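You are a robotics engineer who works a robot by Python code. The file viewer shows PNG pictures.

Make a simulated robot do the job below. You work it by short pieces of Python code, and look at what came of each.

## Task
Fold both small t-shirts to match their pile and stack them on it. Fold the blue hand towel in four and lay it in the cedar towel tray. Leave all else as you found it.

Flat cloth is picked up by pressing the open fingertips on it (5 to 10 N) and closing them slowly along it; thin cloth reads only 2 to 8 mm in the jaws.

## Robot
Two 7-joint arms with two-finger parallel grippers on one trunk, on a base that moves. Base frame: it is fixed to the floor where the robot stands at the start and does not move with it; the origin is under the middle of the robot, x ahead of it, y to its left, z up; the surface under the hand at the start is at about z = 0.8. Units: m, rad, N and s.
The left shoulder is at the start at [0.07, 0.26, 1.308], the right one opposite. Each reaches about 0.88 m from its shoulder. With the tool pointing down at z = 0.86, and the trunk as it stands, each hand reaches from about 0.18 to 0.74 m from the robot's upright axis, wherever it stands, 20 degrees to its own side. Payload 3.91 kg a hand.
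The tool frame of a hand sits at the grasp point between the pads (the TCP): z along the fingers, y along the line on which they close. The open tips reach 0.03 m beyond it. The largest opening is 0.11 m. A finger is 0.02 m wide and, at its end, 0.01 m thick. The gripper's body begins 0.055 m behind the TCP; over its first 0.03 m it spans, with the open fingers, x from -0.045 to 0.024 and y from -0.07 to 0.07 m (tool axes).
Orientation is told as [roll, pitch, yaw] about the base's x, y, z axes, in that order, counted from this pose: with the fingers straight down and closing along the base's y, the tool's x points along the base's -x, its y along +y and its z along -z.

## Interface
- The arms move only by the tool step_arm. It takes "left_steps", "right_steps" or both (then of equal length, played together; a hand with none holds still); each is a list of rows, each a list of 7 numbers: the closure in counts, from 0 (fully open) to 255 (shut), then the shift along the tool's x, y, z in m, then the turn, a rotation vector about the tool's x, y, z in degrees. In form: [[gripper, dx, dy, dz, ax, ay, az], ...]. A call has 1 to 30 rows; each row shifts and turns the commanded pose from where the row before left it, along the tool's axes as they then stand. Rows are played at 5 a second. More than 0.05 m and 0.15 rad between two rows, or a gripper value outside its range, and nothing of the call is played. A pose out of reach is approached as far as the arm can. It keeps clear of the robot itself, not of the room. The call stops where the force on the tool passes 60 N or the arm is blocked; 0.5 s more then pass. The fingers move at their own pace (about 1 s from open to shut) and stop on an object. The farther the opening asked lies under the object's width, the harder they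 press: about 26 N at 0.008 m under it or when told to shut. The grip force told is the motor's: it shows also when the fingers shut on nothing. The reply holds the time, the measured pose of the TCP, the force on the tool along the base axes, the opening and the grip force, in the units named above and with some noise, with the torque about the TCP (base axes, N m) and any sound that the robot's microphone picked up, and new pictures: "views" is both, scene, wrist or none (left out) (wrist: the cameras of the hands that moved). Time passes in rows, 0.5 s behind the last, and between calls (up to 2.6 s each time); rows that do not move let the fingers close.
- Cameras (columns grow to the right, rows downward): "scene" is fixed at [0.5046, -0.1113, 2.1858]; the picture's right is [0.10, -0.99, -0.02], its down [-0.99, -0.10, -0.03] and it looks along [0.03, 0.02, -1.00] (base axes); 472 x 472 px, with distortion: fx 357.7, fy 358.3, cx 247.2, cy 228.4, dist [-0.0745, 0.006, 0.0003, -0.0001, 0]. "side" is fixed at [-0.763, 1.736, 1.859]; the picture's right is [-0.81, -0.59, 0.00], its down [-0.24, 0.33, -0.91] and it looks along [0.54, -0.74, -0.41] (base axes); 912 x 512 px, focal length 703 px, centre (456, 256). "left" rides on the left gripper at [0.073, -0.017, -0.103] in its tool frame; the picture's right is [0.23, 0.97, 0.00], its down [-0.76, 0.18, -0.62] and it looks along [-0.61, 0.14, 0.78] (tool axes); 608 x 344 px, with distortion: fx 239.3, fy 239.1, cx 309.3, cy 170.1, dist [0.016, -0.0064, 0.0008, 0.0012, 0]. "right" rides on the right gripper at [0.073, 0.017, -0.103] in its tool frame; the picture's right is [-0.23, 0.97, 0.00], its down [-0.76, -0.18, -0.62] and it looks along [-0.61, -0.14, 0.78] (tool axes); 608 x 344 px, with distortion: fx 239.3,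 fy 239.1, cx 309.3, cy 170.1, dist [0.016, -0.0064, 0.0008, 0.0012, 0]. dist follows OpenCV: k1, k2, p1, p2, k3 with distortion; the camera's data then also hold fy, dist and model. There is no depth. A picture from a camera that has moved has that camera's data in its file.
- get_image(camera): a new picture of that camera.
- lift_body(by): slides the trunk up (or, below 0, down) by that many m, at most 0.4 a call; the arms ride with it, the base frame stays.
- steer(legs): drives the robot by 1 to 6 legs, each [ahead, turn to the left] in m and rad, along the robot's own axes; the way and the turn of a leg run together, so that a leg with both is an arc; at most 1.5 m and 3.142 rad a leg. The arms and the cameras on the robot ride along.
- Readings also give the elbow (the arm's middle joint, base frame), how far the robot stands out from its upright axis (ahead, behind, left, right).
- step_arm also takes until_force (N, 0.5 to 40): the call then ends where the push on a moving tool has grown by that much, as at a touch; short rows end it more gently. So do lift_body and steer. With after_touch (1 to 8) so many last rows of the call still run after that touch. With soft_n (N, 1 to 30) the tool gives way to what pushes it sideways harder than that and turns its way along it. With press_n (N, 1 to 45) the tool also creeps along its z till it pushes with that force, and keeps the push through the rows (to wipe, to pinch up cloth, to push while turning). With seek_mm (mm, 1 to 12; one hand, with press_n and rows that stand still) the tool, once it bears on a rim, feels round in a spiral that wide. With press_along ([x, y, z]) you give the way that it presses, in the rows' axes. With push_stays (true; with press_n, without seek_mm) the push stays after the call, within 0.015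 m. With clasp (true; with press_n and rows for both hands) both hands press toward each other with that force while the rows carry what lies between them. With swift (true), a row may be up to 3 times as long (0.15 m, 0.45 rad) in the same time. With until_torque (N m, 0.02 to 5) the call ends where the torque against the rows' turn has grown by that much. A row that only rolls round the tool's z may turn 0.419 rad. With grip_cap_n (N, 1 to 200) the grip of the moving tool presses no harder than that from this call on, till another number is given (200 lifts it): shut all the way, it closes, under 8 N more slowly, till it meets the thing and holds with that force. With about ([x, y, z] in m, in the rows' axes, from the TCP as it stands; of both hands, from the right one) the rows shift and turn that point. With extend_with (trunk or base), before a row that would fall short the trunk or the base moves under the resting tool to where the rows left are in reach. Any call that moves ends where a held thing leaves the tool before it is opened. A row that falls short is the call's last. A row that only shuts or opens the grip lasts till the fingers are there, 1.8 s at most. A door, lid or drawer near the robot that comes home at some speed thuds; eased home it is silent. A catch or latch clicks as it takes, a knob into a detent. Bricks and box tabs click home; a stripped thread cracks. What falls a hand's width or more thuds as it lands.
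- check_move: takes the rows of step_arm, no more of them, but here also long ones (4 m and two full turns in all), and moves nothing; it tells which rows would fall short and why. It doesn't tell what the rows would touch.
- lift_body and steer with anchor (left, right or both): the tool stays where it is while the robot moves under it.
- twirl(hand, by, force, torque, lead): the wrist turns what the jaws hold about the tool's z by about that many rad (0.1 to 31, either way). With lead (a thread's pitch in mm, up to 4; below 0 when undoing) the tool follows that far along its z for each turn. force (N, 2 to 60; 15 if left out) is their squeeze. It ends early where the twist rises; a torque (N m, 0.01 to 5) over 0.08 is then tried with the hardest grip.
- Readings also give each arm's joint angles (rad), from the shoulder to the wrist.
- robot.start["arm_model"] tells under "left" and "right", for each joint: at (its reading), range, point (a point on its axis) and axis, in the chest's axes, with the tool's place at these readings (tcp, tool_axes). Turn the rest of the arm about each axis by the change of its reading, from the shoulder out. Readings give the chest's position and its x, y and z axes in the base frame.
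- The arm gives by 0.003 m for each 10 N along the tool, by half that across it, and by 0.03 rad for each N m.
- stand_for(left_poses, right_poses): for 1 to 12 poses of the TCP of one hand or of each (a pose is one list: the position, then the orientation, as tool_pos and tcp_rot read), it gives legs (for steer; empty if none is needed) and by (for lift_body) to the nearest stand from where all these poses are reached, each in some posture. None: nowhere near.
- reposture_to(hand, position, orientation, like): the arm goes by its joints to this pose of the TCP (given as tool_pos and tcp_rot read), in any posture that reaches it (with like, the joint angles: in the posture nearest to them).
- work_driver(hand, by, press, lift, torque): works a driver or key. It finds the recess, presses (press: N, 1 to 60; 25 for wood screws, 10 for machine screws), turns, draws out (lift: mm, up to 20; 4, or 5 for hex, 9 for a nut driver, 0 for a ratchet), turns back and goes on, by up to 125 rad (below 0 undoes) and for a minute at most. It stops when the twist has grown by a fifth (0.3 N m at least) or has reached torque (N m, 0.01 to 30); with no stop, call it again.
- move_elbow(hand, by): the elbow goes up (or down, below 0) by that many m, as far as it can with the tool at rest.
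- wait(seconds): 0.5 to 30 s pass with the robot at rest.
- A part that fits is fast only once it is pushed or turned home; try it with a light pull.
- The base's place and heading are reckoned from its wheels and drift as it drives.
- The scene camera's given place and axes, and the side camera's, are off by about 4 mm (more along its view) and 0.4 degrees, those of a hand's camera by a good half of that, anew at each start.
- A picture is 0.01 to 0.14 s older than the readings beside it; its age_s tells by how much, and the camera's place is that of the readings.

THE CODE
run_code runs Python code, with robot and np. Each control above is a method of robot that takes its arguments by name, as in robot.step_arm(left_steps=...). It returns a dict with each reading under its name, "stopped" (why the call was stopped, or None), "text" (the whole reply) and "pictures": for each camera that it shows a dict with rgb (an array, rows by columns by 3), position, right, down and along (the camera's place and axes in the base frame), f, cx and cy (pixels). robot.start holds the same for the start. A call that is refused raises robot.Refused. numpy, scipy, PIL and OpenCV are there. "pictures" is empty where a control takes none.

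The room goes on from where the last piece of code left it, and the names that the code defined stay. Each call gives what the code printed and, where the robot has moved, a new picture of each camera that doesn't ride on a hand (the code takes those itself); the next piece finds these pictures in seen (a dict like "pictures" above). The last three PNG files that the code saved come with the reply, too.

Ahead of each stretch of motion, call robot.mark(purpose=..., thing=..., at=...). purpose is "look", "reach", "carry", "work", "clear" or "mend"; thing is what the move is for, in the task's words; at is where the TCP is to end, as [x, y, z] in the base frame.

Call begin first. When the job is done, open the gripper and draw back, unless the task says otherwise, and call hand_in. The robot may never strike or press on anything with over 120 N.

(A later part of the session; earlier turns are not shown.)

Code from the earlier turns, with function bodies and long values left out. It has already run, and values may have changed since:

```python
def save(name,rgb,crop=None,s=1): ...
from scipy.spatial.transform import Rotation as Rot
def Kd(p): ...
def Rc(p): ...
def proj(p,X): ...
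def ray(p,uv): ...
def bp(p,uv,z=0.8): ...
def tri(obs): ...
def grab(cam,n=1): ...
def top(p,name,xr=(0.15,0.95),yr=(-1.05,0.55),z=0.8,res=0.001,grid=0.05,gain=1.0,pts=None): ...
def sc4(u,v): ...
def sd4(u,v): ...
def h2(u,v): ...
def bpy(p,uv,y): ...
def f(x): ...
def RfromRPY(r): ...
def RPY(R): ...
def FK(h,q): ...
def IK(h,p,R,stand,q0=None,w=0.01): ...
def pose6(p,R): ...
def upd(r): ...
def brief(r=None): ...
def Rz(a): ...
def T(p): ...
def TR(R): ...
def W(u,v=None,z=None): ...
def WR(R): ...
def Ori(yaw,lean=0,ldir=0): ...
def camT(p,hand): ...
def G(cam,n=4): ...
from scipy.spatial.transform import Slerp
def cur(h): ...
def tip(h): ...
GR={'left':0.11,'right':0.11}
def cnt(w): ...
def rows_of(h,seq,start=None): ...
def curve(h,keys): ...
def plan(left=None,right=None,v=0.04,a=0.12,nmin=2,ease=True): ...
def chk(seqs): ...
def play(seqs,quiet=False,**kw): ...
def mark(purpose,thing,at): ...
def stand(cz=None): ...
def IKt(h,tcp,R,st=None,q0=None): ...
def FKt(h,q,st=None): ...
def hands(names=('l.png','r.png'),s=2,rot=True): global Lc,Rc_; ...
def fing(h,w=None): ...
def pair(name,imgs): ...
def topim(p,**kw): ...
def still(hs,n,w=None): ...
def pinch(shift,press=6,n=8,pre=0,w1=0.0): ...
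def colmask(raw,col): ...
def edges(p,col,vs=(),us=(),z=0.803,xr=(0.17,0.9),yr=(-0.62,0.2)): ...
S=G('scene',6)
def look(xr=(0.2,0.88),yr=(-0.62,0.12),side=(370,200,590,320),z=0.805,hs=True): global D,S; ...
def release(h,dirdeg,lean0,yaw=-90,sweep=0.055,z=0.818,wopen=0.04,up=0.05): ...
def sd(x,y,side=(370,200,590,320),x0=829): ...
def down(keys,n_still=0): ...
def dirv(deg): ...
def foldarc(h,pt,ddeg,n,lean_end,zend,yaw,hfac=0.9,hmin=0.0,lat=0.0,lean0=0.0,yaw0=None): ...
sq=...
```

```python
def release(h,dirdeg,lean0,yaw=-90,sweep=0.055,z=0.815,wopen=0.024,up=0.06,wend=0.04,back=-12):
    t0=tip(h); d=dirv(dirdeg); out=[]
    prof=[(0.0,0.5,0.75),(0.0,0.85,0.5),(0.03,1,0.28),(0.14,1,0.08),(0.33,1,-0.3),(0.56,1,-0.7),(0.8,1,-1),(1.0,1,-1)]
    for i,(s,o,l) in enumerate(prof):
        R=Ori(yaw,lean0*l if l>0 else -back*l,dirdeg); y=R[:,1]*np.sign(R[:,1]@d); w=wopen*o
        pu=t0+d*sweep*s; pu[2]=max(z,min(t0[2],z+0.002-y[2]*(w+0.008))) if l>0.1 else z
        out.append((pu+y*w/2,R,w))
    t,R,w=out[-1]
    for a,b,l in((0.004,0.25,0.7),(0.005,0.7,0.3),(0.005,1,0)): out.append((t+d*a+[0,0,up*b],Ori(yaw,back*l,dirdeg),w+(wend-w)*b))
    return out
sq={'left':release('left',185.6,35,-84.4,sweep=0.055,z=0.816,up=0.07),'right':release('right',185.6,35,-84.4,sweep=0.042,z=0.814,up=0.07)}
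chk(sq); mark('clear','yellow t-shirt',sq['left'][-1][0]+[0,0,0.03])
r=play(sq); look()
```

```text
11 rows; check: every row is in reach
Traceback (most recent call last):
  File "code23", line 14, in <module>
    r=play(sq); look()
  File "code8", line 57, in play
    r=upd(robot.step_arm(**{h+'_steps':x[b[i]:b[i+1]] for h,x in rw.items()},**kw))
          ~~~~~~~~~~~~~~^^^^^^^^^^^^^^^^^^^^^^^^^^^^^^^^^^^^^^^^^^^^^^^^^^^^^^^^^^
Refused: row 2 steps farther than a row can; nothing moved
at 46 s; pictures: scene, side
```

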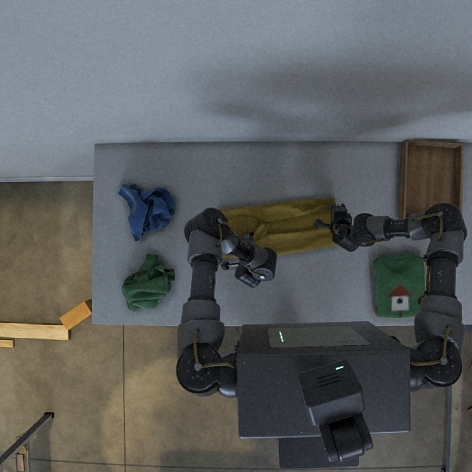

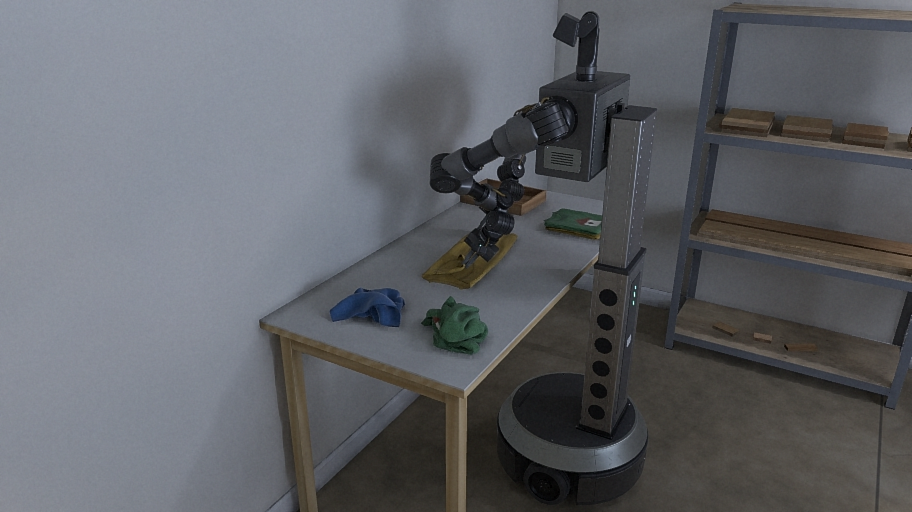

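```python
def refine(seqs):
    """split rows that are too long, for all hands alike"""
    st={h:(tip(h),cur(h)[1],GR[h]) for h in seqs}; out={h:[] for h in seqs}
    for i in range(len(next(iter(seqs.values())))):
        k=1
        for h,s in seqs.items():
            (t0,Ra,w0),(t1,Rb,w1)=st[h],s[i]
            k=max(k,int(np.ceil(np.linalg.norm((np.array(t1)-0.03*Rb[:,2])-(t0-0.03*Ra[:,2]))/0.0493)),int(np.ceil(Rot.from_matrix(Ra.T@Rb).magnitude()/0.149)))
        for h,s in seqs.items():
            (t0,Ra,w0),(t1,Rb,w1)=st[h],s[i]; t1=np.array(t1,float); rv=Rot.from_matrix(Ra.T@Rb).as_rotvec()
            for j in range(1,k+1): out[h].append((t0+(t1-t0)*j/k,Ra@Rot.from_rotvec(rv*j/k).as_matrix(),w0+(w1-w0)*j/k))
            st[h]=(t1,Rb,w1)
    return out
_play=play
def play(seqs,**kw): return _play(seqs if kw.get('swift') else refine(seqs),**kw)
r=play(sq); look()
```

```text
t=49.3 stopped=None
 l T=[ 0.4366 -0.1338  0.918 ] rpy=[  0.1  -0.3 -78.4] F=[-0.9  0.6  0.2] w=0.0398 gf=0.1 q=[ 1.3   0.32 -2.1   2.18 -1.19 -0.56  1.89]
 r T=[ 0.5655 -0.4579  0.9163] rpy=[  0.2   0.  -78.8] F=[ 0.7  2.1 -4.7] w=0.0400 gf=0.0 q=[ 1.29  0.41 -1.9   1.81 -1.2  -0.35 -1.83]
 base T=[ 0.131 -0.303] hd=1.5 chest z 1.377
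 >left joints allow a turn about the tool's z of: [4.887, -1.047]
 >right joints allow a turn about the tool's z of: [4.887, -1.222]
  tip left [ 0.4366 -0.1339  0.888 ] err [ 0.0011 -0.     -0.0005]
  tip right [ 0.5656 -0.4579  0.8863] err [ 0.0002 -0.0006 -0.0002]
at 49 s; pictures: scene, side, a.png, l.png, r.png
```

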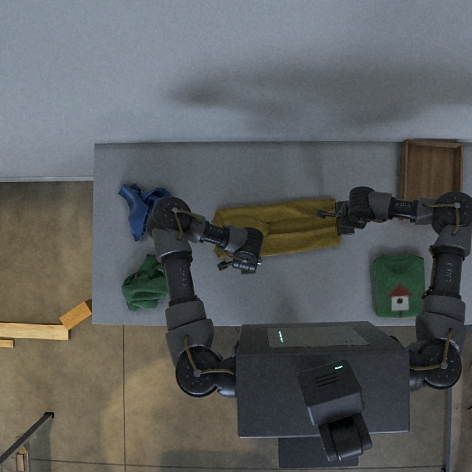

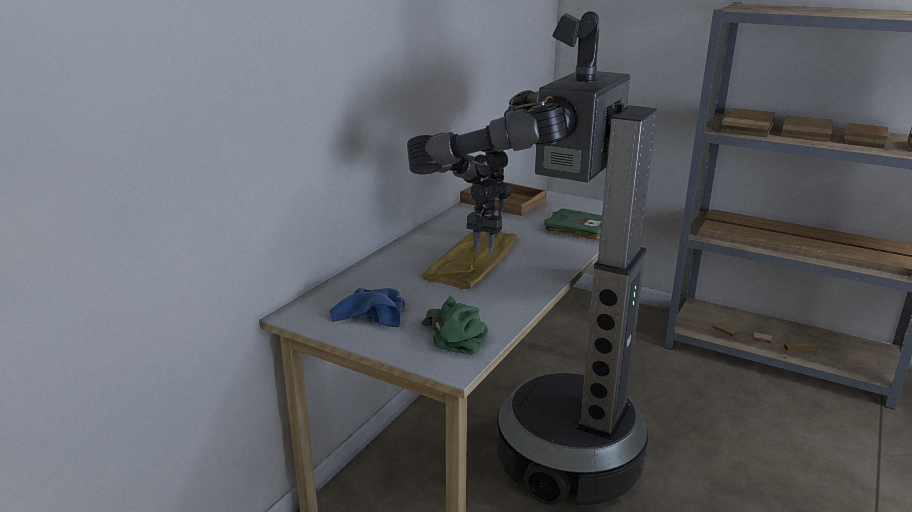

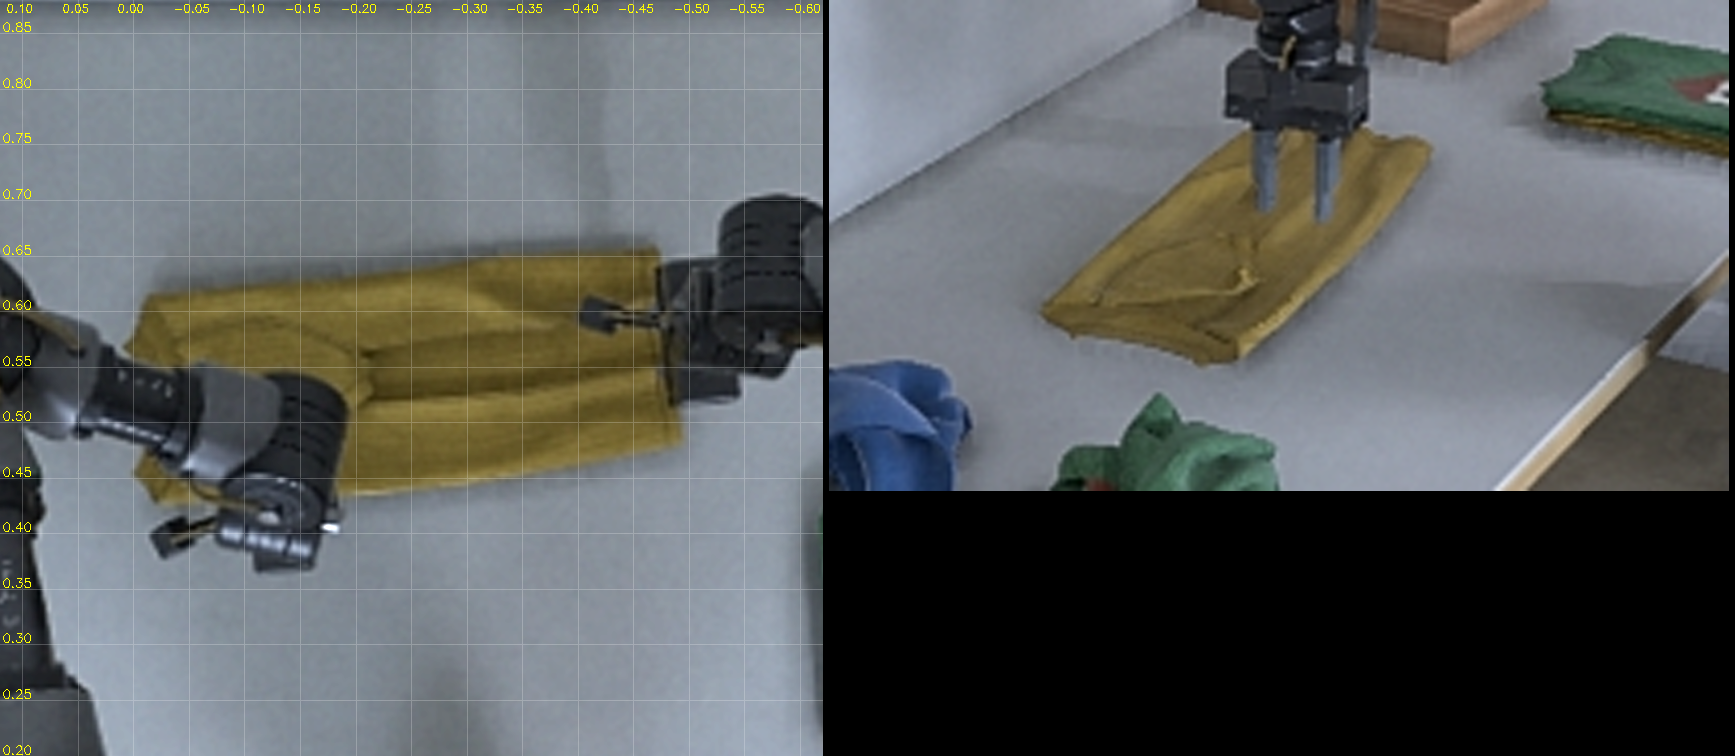

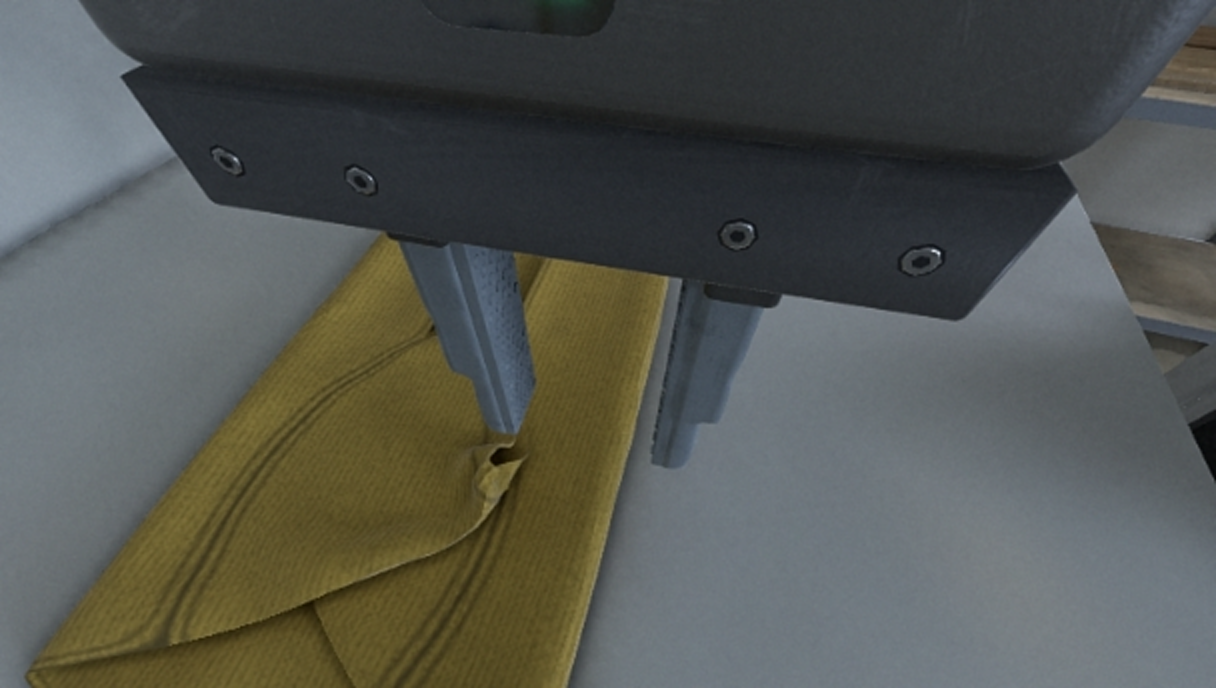

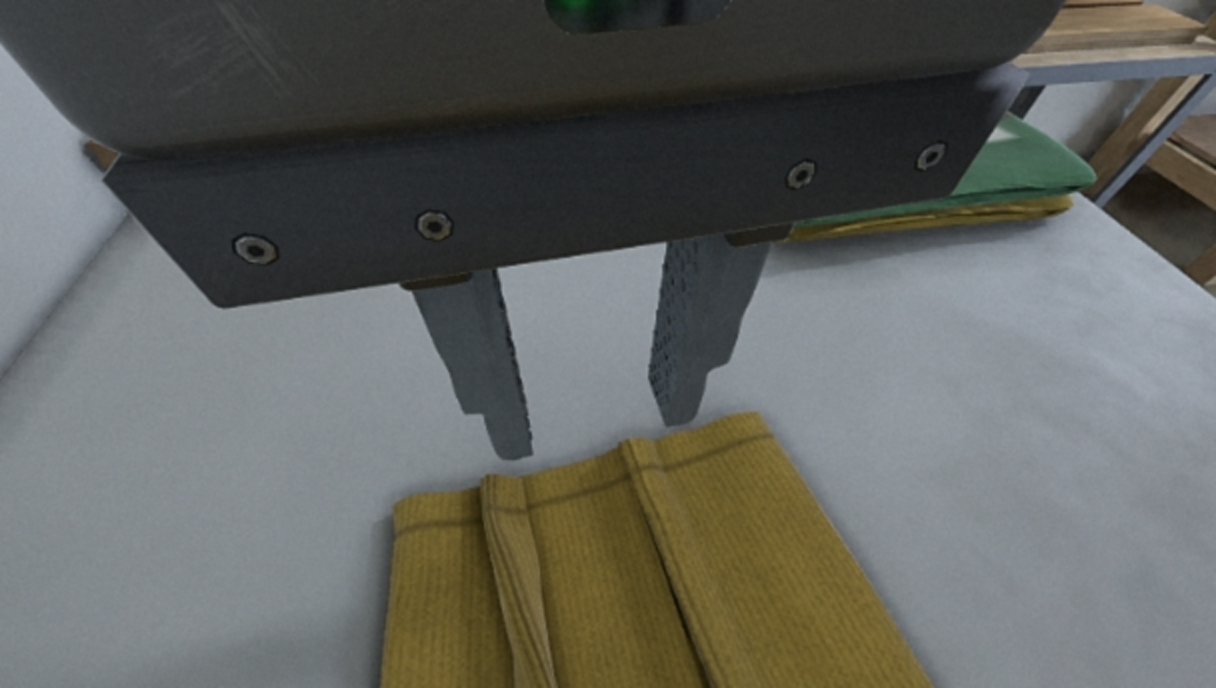

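```python
def yawkeys(t0,t1,y0,y1,w0,w1,n,hop=0.0):
    out=[]
    for i in range(1,n+1):
        s=i/n; t=np.array(t0)*(1-s)+np.array(t1)*s; t[2]+=hop*np.sin(np.pi*s)
        out.append((t,Ori(y0+(y1-y0)*s),w0+(w1-w0)*s))
    return out
def slide(pts,yaws,ws,c0,c1,ang,n):
    out={h:[] for h in pts}
    for i in range(1,n+1):
        s=i/n; s=0.5*s+0.5*(3*s*s-2*s**3)
        for h,p in pts.items():
            t=Rz(np.radians(ang*s))@(np.array(p)-np.r_[c0,0])+np.r_[np.array(c0)*(1-s)+np.array(c1)*s,0]
            out[h].append((t,Ori(yaws[h]+ang*s),ws[h]))
    return out
pl,pr=np.array([0.519,-0.082,0.822]),np.array([0.563,-0.425,0.822])
kl=yawkeys(tip('left'),pl+[0,0,0.02],-84.4,-174.4,0.04,0.04,3)+[(pl,Ori(-174.4),0.04)]
kr=yawkeys(tip('right'),pr+[0,0,0.02],-84.4,-264.4,0.04,0.10,3)+[(pr,Ori(-264.4),0.10)]
sqA=plan(left=kl,right=kr,a=0.145)
sl=slide({'left':pl,'right':pr},{'left':-174.4,'right':-264.4},{'left':0.04,'right':0.10},(0.541,-0.2535),(0.533,-0.295),84.4,16)
allq={h:sqA[h][::3]+sl[h][::2]+[sl[h][-1]] for h in sl}
allq['left']+=[((0.33,-0.225,0.86),Ori(-90),0.04),((0.33,-0.225,0.805),Ori(-90),0.04),((0.53,-0.225,1.0),Ori(-90,15,0),0),((0.73,-0.225,0.83),Ori(-90,35,0),0),((0.745,-0.225,0.805),Ori(-90),0)]
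allq['right']+=[((0.5,-0.375,0.86),Ori(-230),0.04),((0.33,-0.375,0.805),Ori(-270),0.04),((0.53,-0.375,1.0),Ori(-270,15,0),0),((0.73,-0.375,0.83),Ori(-270,35,0),0),((0.745,-0.375,0.805),Ori(-270),0)]
print(len(sqA['left'])); chk(allq)
```

```text
24
22 rows; check: left hand would fall short: row 21, 22 (row 21: the arm would meet the other arm; short by 0.116 m and 0.157 rad; another posture of the arm reaches the last pose; with extend_with the robot looks for a place from which the rows are in reach)
right hand would fall short: row 21, 22 (row 21: the arm would meet the other arm; short by 0.115 m and 0.157 rad; another posture of the arm reaches the last pose; with extend_with the robot looks for a place from which the rows are in reach)
at 49 s; pictures: scene, side
```

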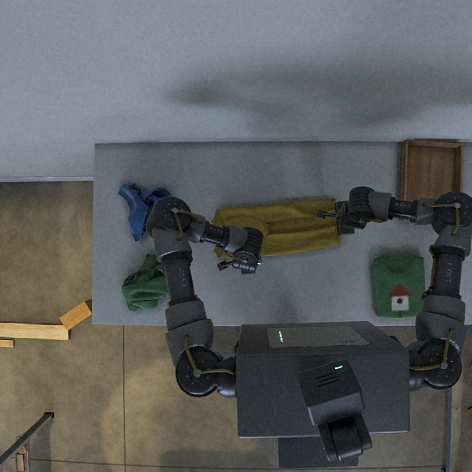

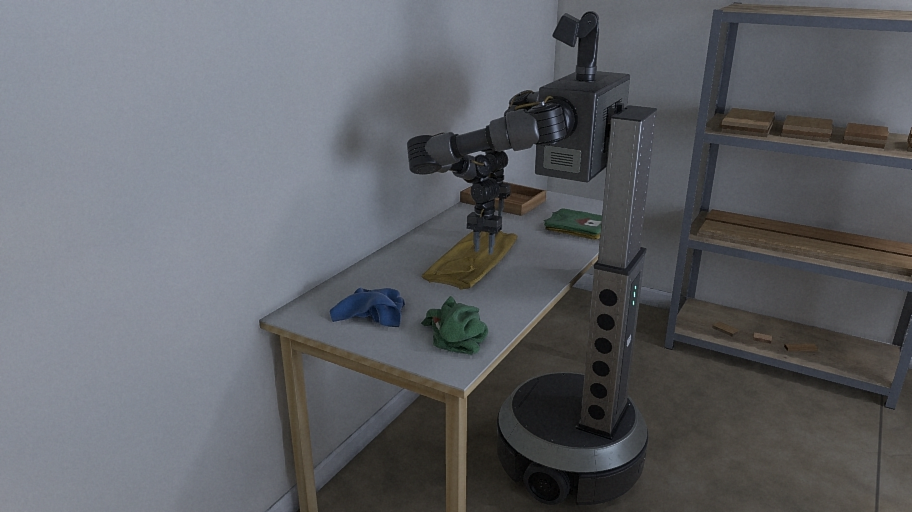

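```python
def Ori2(yaw,lu=0,lv=0):
    """body leans by lu toward +u and lv toward +v"""
    return Ori(yaw,np.hypot(lu,lv),np.degrees(np.arctan2(lv,lu)))
sl=slide({'left':pl,'right':pr},{'left':-174.4,'right':-264.4},{'left':0.04,'right':0.10},(0.541,-0.2535),(0.51,-0.295),84.4,16)
for lo,lf,lp in ((8,15,0),(12,20,6)):
    allq={h:sqA[h][::3]+sl[h][::2]+[sl[h][-1]] for h in sl}
    allq['left']+=[((0.30,-0.225,0.86),Ori(-90),0.04),((0.30,-0.225,0.805),Ori(-90),0.04),((0.5,-0.225,1.0),Ori2(-90,5,lo),0),((0.69,-0.225,0.83),Ori2(-90,lf,lo),0),((0.76,-0.225,0.83),Ori2(-90,-10,lo),0),((0.71,-0.225,0.805),Ori2(-90,0,lp),0)]
    allq['right']+=[((0.5,-0.375,0.86),Ori(-230),0.04),((0.30,-0.375,0.805),Ori(-270),0.04),((0.5,-0.375,1.0),Ori2(-270,5,-lo),0),((0.69,-0.375,0.83),Ori2(-270,lf,-lo),0),((0.76,-0.375,0.83),Ori2(-270,-10,-lo),0),((0.71,-0.375,0.805),Ori2(-270,0,-lp),0)]
    chk(allq)
```

```text
23 rows; check: left hand would fall short: row 20 (row 20: the arm would meet the other arm; short by 0.275 m and 0.157 rad; another posture of the arm reaches the last pose; with extend_with the robot looks for a place from which the rows are in reach)
right hand would fall short: row 19 (row 19: the arm would meet the other arm; short by 0.04 m and 0.14 rad; another posture of the arm reaches the last pose; with extend_with the robot looks for a place from which the rows are in reach)
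23 rows; check: left hand would fall short: row 21 (row 21: joint 3 at its end (1 is at the shoulder); short by 0.011 m and 0.017 rad; another posture of the arm reaches the last pose; with extend_with the robot looks for a place from which the rows are in reach)
right hand would fall short: row 19 (row 19: the arm would meet the other arm; short by 0.04 m and 0.14 rad; another posture of the arm reaches the last pose; with extend_with the robot looks for a place from which the rows are in reach)
at 49 s; pictures: scene, side
```

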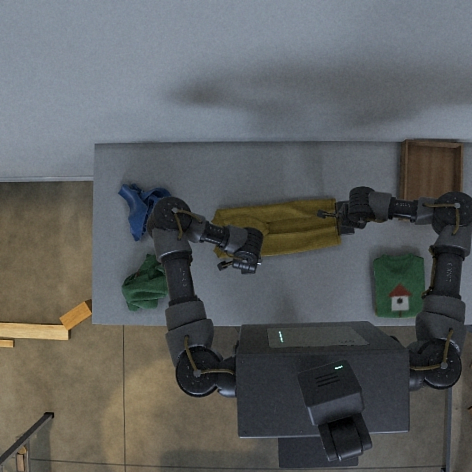

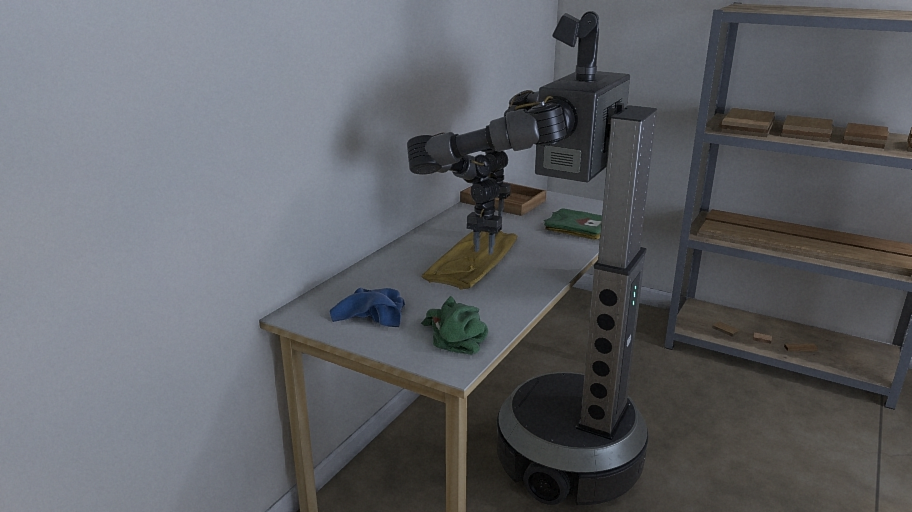

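```python
for us,lo,lf in ((0.31,10,12),(0.32,8,12),(0.30,14,12)):
    allq={h:sqA[h][::3]+sl[h][::2]+[sl[h][-1]] for h in sl}
    allq['left']+=[((us,-0.225,0.86),Ori2(-90,0,lo),0.04),((us,-0.225,0.805),Ori2(-90,0,lo),0.04),((us+.2,-0.225,1.0),Ori2(-90,5,lo),0),((us+.385,-0.225,0.83),Ori2(-90,lf,lo),0),((us+.45,-0.225,0.83),Ori2(-90,-10,lo),0),((us+.41,-0.225,0.805),Ori2(-90,0,lo),0)]
    allq['right']+=[((0.5,-0.375,0.86),Ori2(-230,0,-lo),0.04),((us,-0.375,0.805),Ori2(-270,0,-lo),0.04),((us+.2,-0.375,1.0),Ori2(-270,5,-lo),0),((us+.385,-0.375,0.83),Ori2(-270,lf,-lo),0),((us+.45,-0.375,0.83),Ori2(-270,-10,-lo),0),((us+.41,-0.375,0.805),Ori2(-270,0,-lo),0)]
    chk(allq)
```

```text
23 rows; check: every row is in reach
23 rows; check: every row is in reach
23 rows; check: every row is in reach
at 49 s; pictures: scene, side
```

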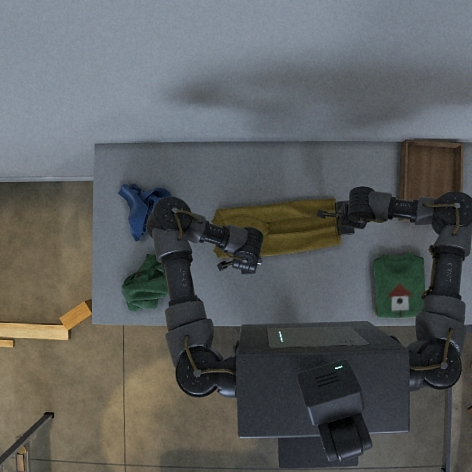

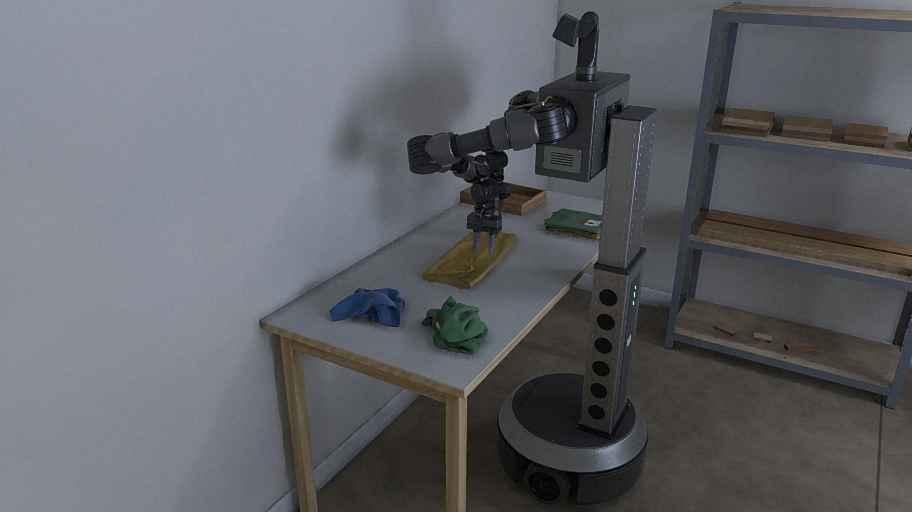

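```python
pl,pr=np.array([0.519,-0.082,0.816]),np.array([0.563,-0.425,0.814])
kl=yawkeys(tip('left'),pl+[0,0,0.03],-84.4,-174.4,0.04,0.04,3)+[(pl,Ori(-174.4),0.04)]
kr=yawkeys(tip('right'),pr+[0,0,0.03],-84.4,-264.4,0.04,0.10,3)+[(pr,Ori(-264.4),0.10)]
mark('reach','yellow t-shirt',pl+[0,0,0.02])
r=play(plan(left=kl,right=kr,a=0.145))
sl=slide({h:tip(h) for h in('left','right')},{'left':-174.4,'right':-264.4},{'left':0.04,'right':0.10},(0.541,-0.2535),(0.513,-0.297),84.4,16)
pre={h:[(tip(h),cur(h)[1],GR[h])]*5 for h in sl}
mark('work','yellow t-shirt',sl['left'][-1][0]+[0,0,0.02])
r=play({h:pre[h]+sl[h] for h in sl},press_n=3); look()
```

```text
t=54.5 stopped=None
 l T=[ 0.5182 -0.0827  0.8462] rpy=[-1.000e-01 -1.000e-01 -1.689e+02] F=[-1.2  0.3  0.7] w=0.0398 gf=0.1 q=[ 1.26  0.44 -2.17  1.78 -0.9  -0.42 -0.22]
 r T=[ 0.5627 -0.4248  0.8435] rpy=[ 1.000e-01 -1.000e-01  1.012e+02] F=[ 0.7  1.2 -5.1] w=0.0988 gf=0.1 q=[ 1.06  0.33 -1.77  1.56 -1.19 -0.47  1.12]
 base T=[ 0.131 -0.303] hd=1.5 chest z 1.378
 >left joints allow a turn about the tool's z of: [2.793, -3.491]
 >right joints allow a turn about the tool's z of: [1.92, -4.363]
  tip left [ 0.5182 -0.0826  0.8162] err [-0.0008 -0.0006  0.0002]
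  tip right [ 0.5626 -0.4247  0.8135] err [-0.0004  0.0003 -0.0005]
t=59.2 stopped=None
 l T=[ 0.3399 -0.3038  0.8365] rpy=[  0.2   0.3 -84.2] F=[-0.8  1.2  2.8] w=0.0398 gf=0.0 q=[ 0.87 -0.13 -1.98  1.75 -1.44 -0.74  1.96]
 r T=[ 0.6865 -0.293   0.8342] rpy=[ 1.000e-01  3.000e-01 -1.746e+02] F=[ 1.5 -0.1  3.3] w=0.0988 gf=0.1 q=[ 1.18 -0.29 -2.22  0.54 -0.96  0.21 -0.51]
 base T=[ 0.131 -0.303] hd=1.5 chest z 1.378
 >left joints allow a turn about the tool's z of: [3.491, -1.047]
 >right joints allow a turn about the tool's z of: [2.269, -2.793]
  tip left [ 0.34   -0.3037  0.8065] err [-0.0007 -0.0007 -0.0097]
  tip right [ 0.6866 -0.2931  0.8042] err [ 0.0011 -0.0009 -0.0093]
at 59 s; pictures: scene, side, a.png, l.png, r.png
```

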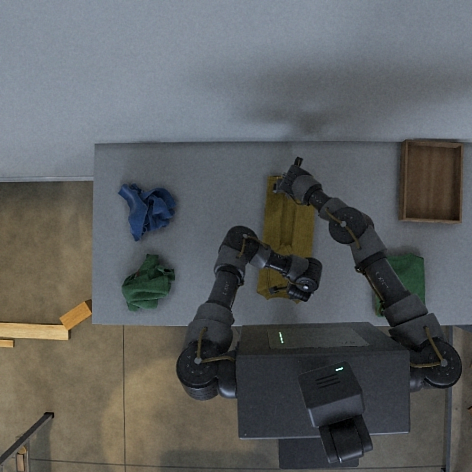

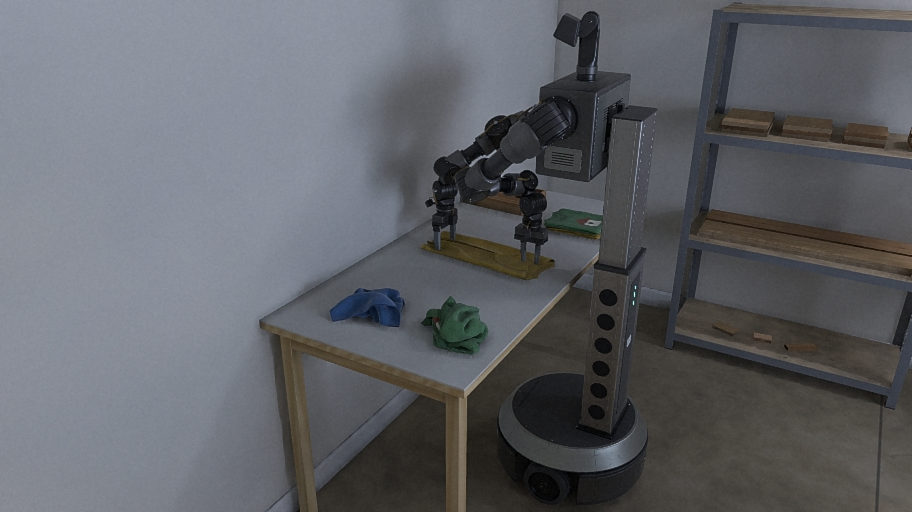

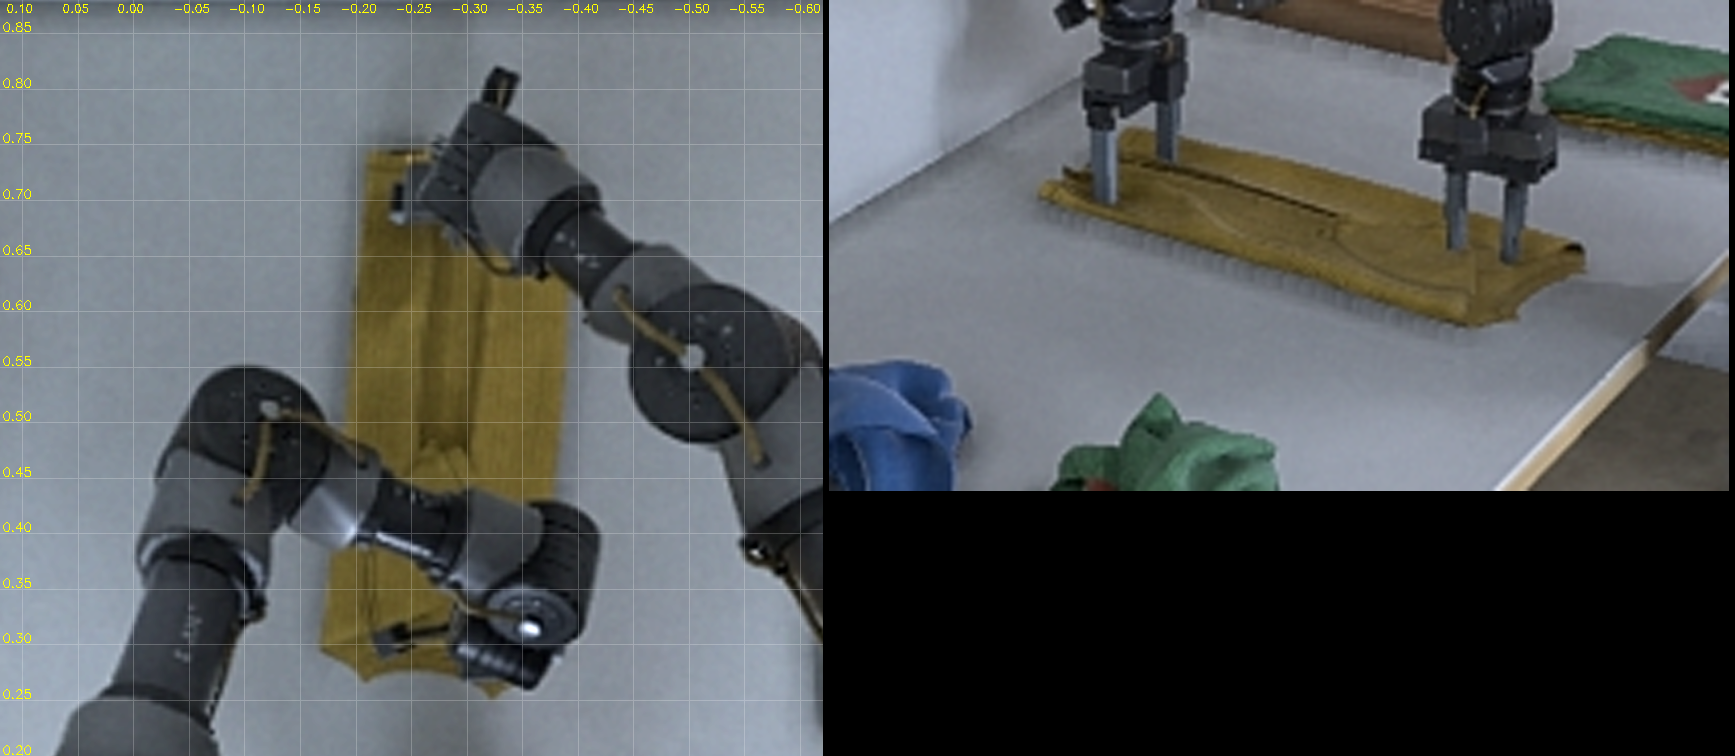

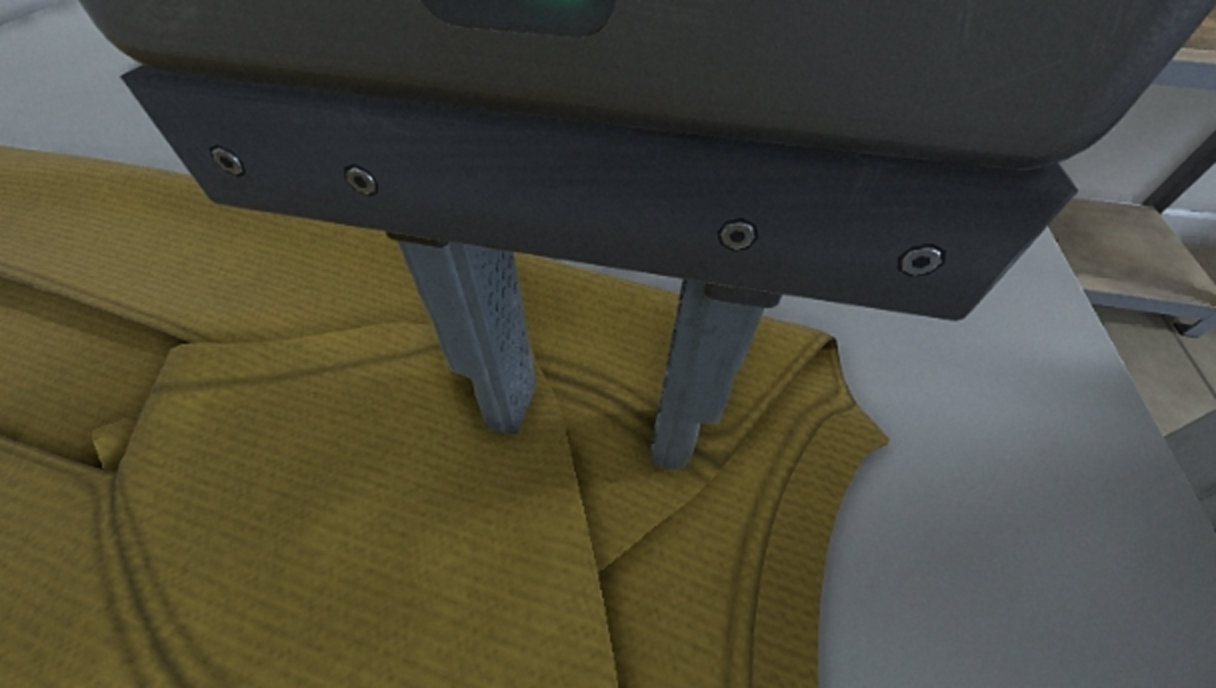

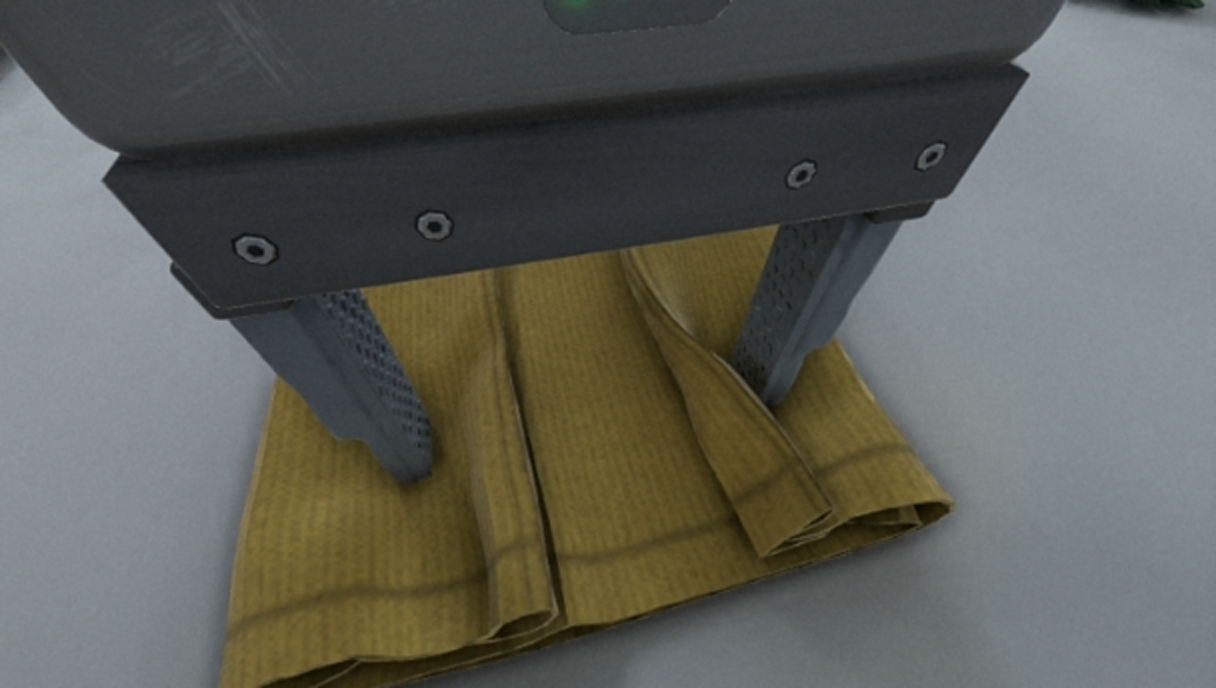

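```python
pair('a.png',[topim(Lc,xr=(0.2,0.5),yr=(-0.42,-0.14),res=0.0004,z=0.808,pts=fing('left')),topim(Rc_,xr=(0.5,0.8),yr=(-0.43,-0.16),res=0.0004,z=0.808,pts=fing('right'))])
for n,q in dict(shL=(1468,324),shR=(1586,268),colL=(1517,319),colR=(1585,272),hemL=(1039,196),hemR=(1124,130)).items(): print(n,bp(D,sd(*q),0.805).round(3))
edges(S,'y',us=(0.30,0.35,0.5,0.55,0.6,0.73),vs=(-0.18,-0.21,-0.23,-0.32))
```

```text
shL [ 0.293 -0.176  0.805]
shR [ 0.252 -0.328  0.805]
colL [ 0.262 -0.206  0.805]
colR [ 0.249 -0.32   0.805]
hemL [ 0.746 -0.221  0.805]
hemR [ 0.762 -0.397  0.805]
  v=-0.180 u from 0.291 to 0.379
  v=-0.210 u from 0.270 to 0.722
  v=-0.230 u from 0.276 to 0.743
  v=-0.320 u from 0.256 to 0.655
  u=0.300 v from -0.281 to -0.170
  u=0.350 v from -0.271 to -0.176
  u=0.500 v from -0.383 to -0.192
  u=0.550 v from -0.387 to -0.196
  u=0.600 v from -0.389 to -0.199
  u=0.730 v from -0.246 to -0.211
at 59 s; pictures: a.png
```

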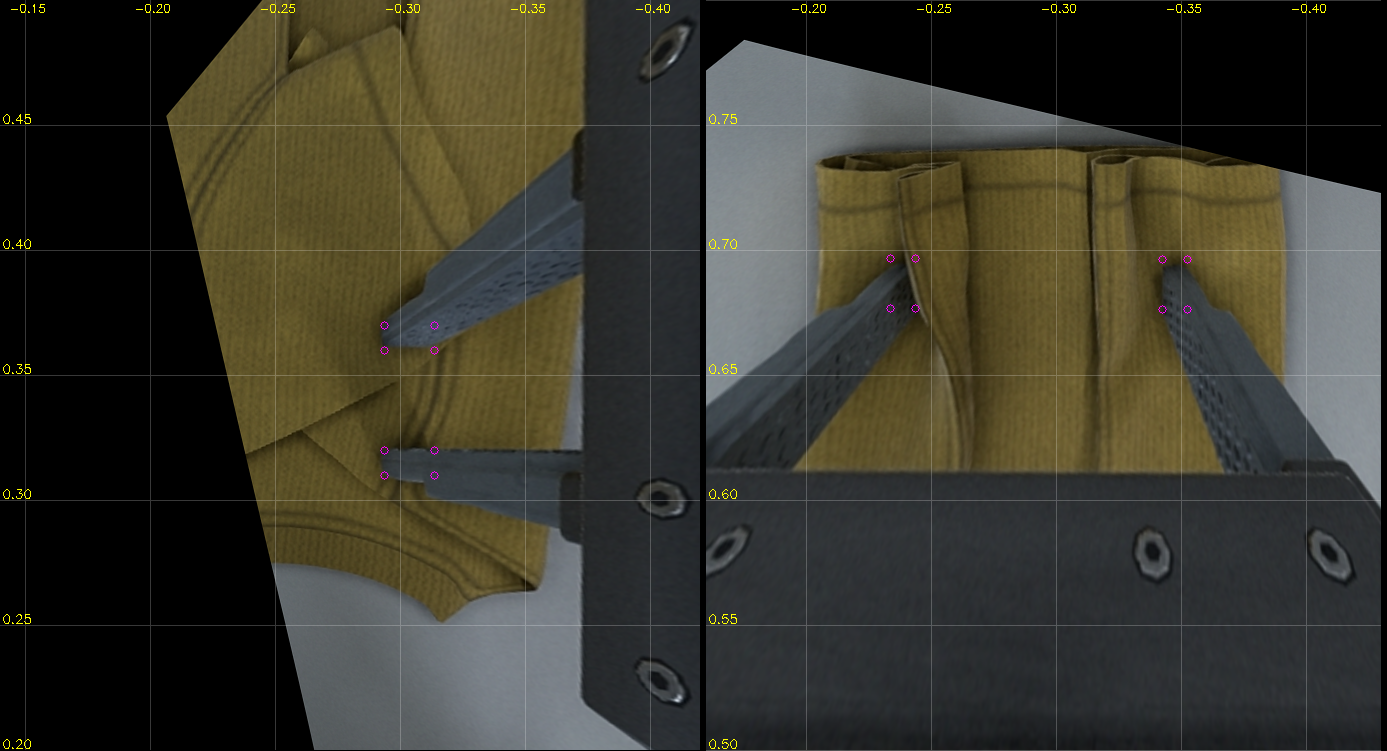

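```python
OL,OR=Ori(-97.5,10,82.5),Ori(-277.5,10,262.5)
tl=tip('left'); tr=tip('right'); Rr=cur('right')[1]; Rl=cur('left')[1]
kr=[((0.690,-0.292,0.8125),Rr,0.11),((0.706,-0.290,0.814),Rr,0.11),((0.721,-0.289,0.8135),Rr,0.11)]+[((0.721,-0.289,0.8125),Rr,w) for w in(0.092,0.074,0.056,0.038,0.02,0.02)]
kl=[(tl+[0,0,0.008],Rl,0.04),(tl+[0,0,0.02],Rl,0.04)]+[(tl+np.array([0,0,0.02])*(1-s)+s*(np.array([0.322,-0.195,0.86])-tl),Slerp([0,1],Rot.from_matrix([Rl,OL]))(s).as_matrix(),0.036) for s in np.linspace(0,1,8)[1:]]
mark('work','yellow t-shirt',(0.721,-0.289,0.843))
r=play({'left':kl,'right':kr},quiet=True); print(r['stopped'])
mark('reach','yellow t-shirt',(0.2985,-0.343,0.85))
sq=plan(left=[((0.321,-0.193,0.855),OL,0.036),((0.319,-0.19,0.845),OL,0.036),((0.318,-0.189,0.835),OL,0.036),((0.318,-0.189,0.823),OL,0.036)],
        right=[((0.70,-0.30,0.855),Ori(-188),0.02),((0.5,-0.345,0.875),Ori2(-235,0,-8),0.036),((0.32,-0.342,0.85),OR,0.036),((0.2985,-0.338,0.823),OR,0.036)],v=0.045,a=0.14)
chk(sq); r=play(sq); look()
pair('r.png',[topim(Lc,xr=(0.22,0.42),yr=(-0.3,-0.12),res=0.0003,z=0.808,pts=fing('left')),topim(Rc_,xr=(0.22,0.42),yr=(-0.41,-0.23),res=0.0003,z=0.808,pts=fing('right'))])
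```

```text
None
18 rows; check: every row is in reach
t=64.8 stopped=None
 l T=[ 0.3193 -0.1843  0.8519] rpy=[  0.  -10.  -91.8] F=[-0.8  0.3  0.1] w=0.0358 gf=0.2 q=[ 0.93  0.31 -2.11  2.16 -1.02 -0.92  1.51]
 r T=[ 0.2979 -0.3438  0.8527] rpy=[  0.  -10.1  87.9] F=[ 1.2  1.3 -4.9] w=0.0362 gf=0.0 q=[ 0.92 -0.   -2.18  2.09 -1.22 -0.97  2.24]
 base T=[ 0.131 -0.303] hd=1.5 chest z 1.379
 >left joints allow a turn about the tool's z of: [4.538, -1.571]
 >right joints allow a turn about the tool's z of: [0.873, -5.411]
  tip left [ 0.3186 -0.1895  0.8224] err [ 0.0006 -0.0005 -0.0006]
  tip right [ 0.2986 -0.3386  0.8232] err [ 0.0001 -0.0006  0.0002]
at 65 s; pictures: scene, side, a.png, l.png, r.png
```

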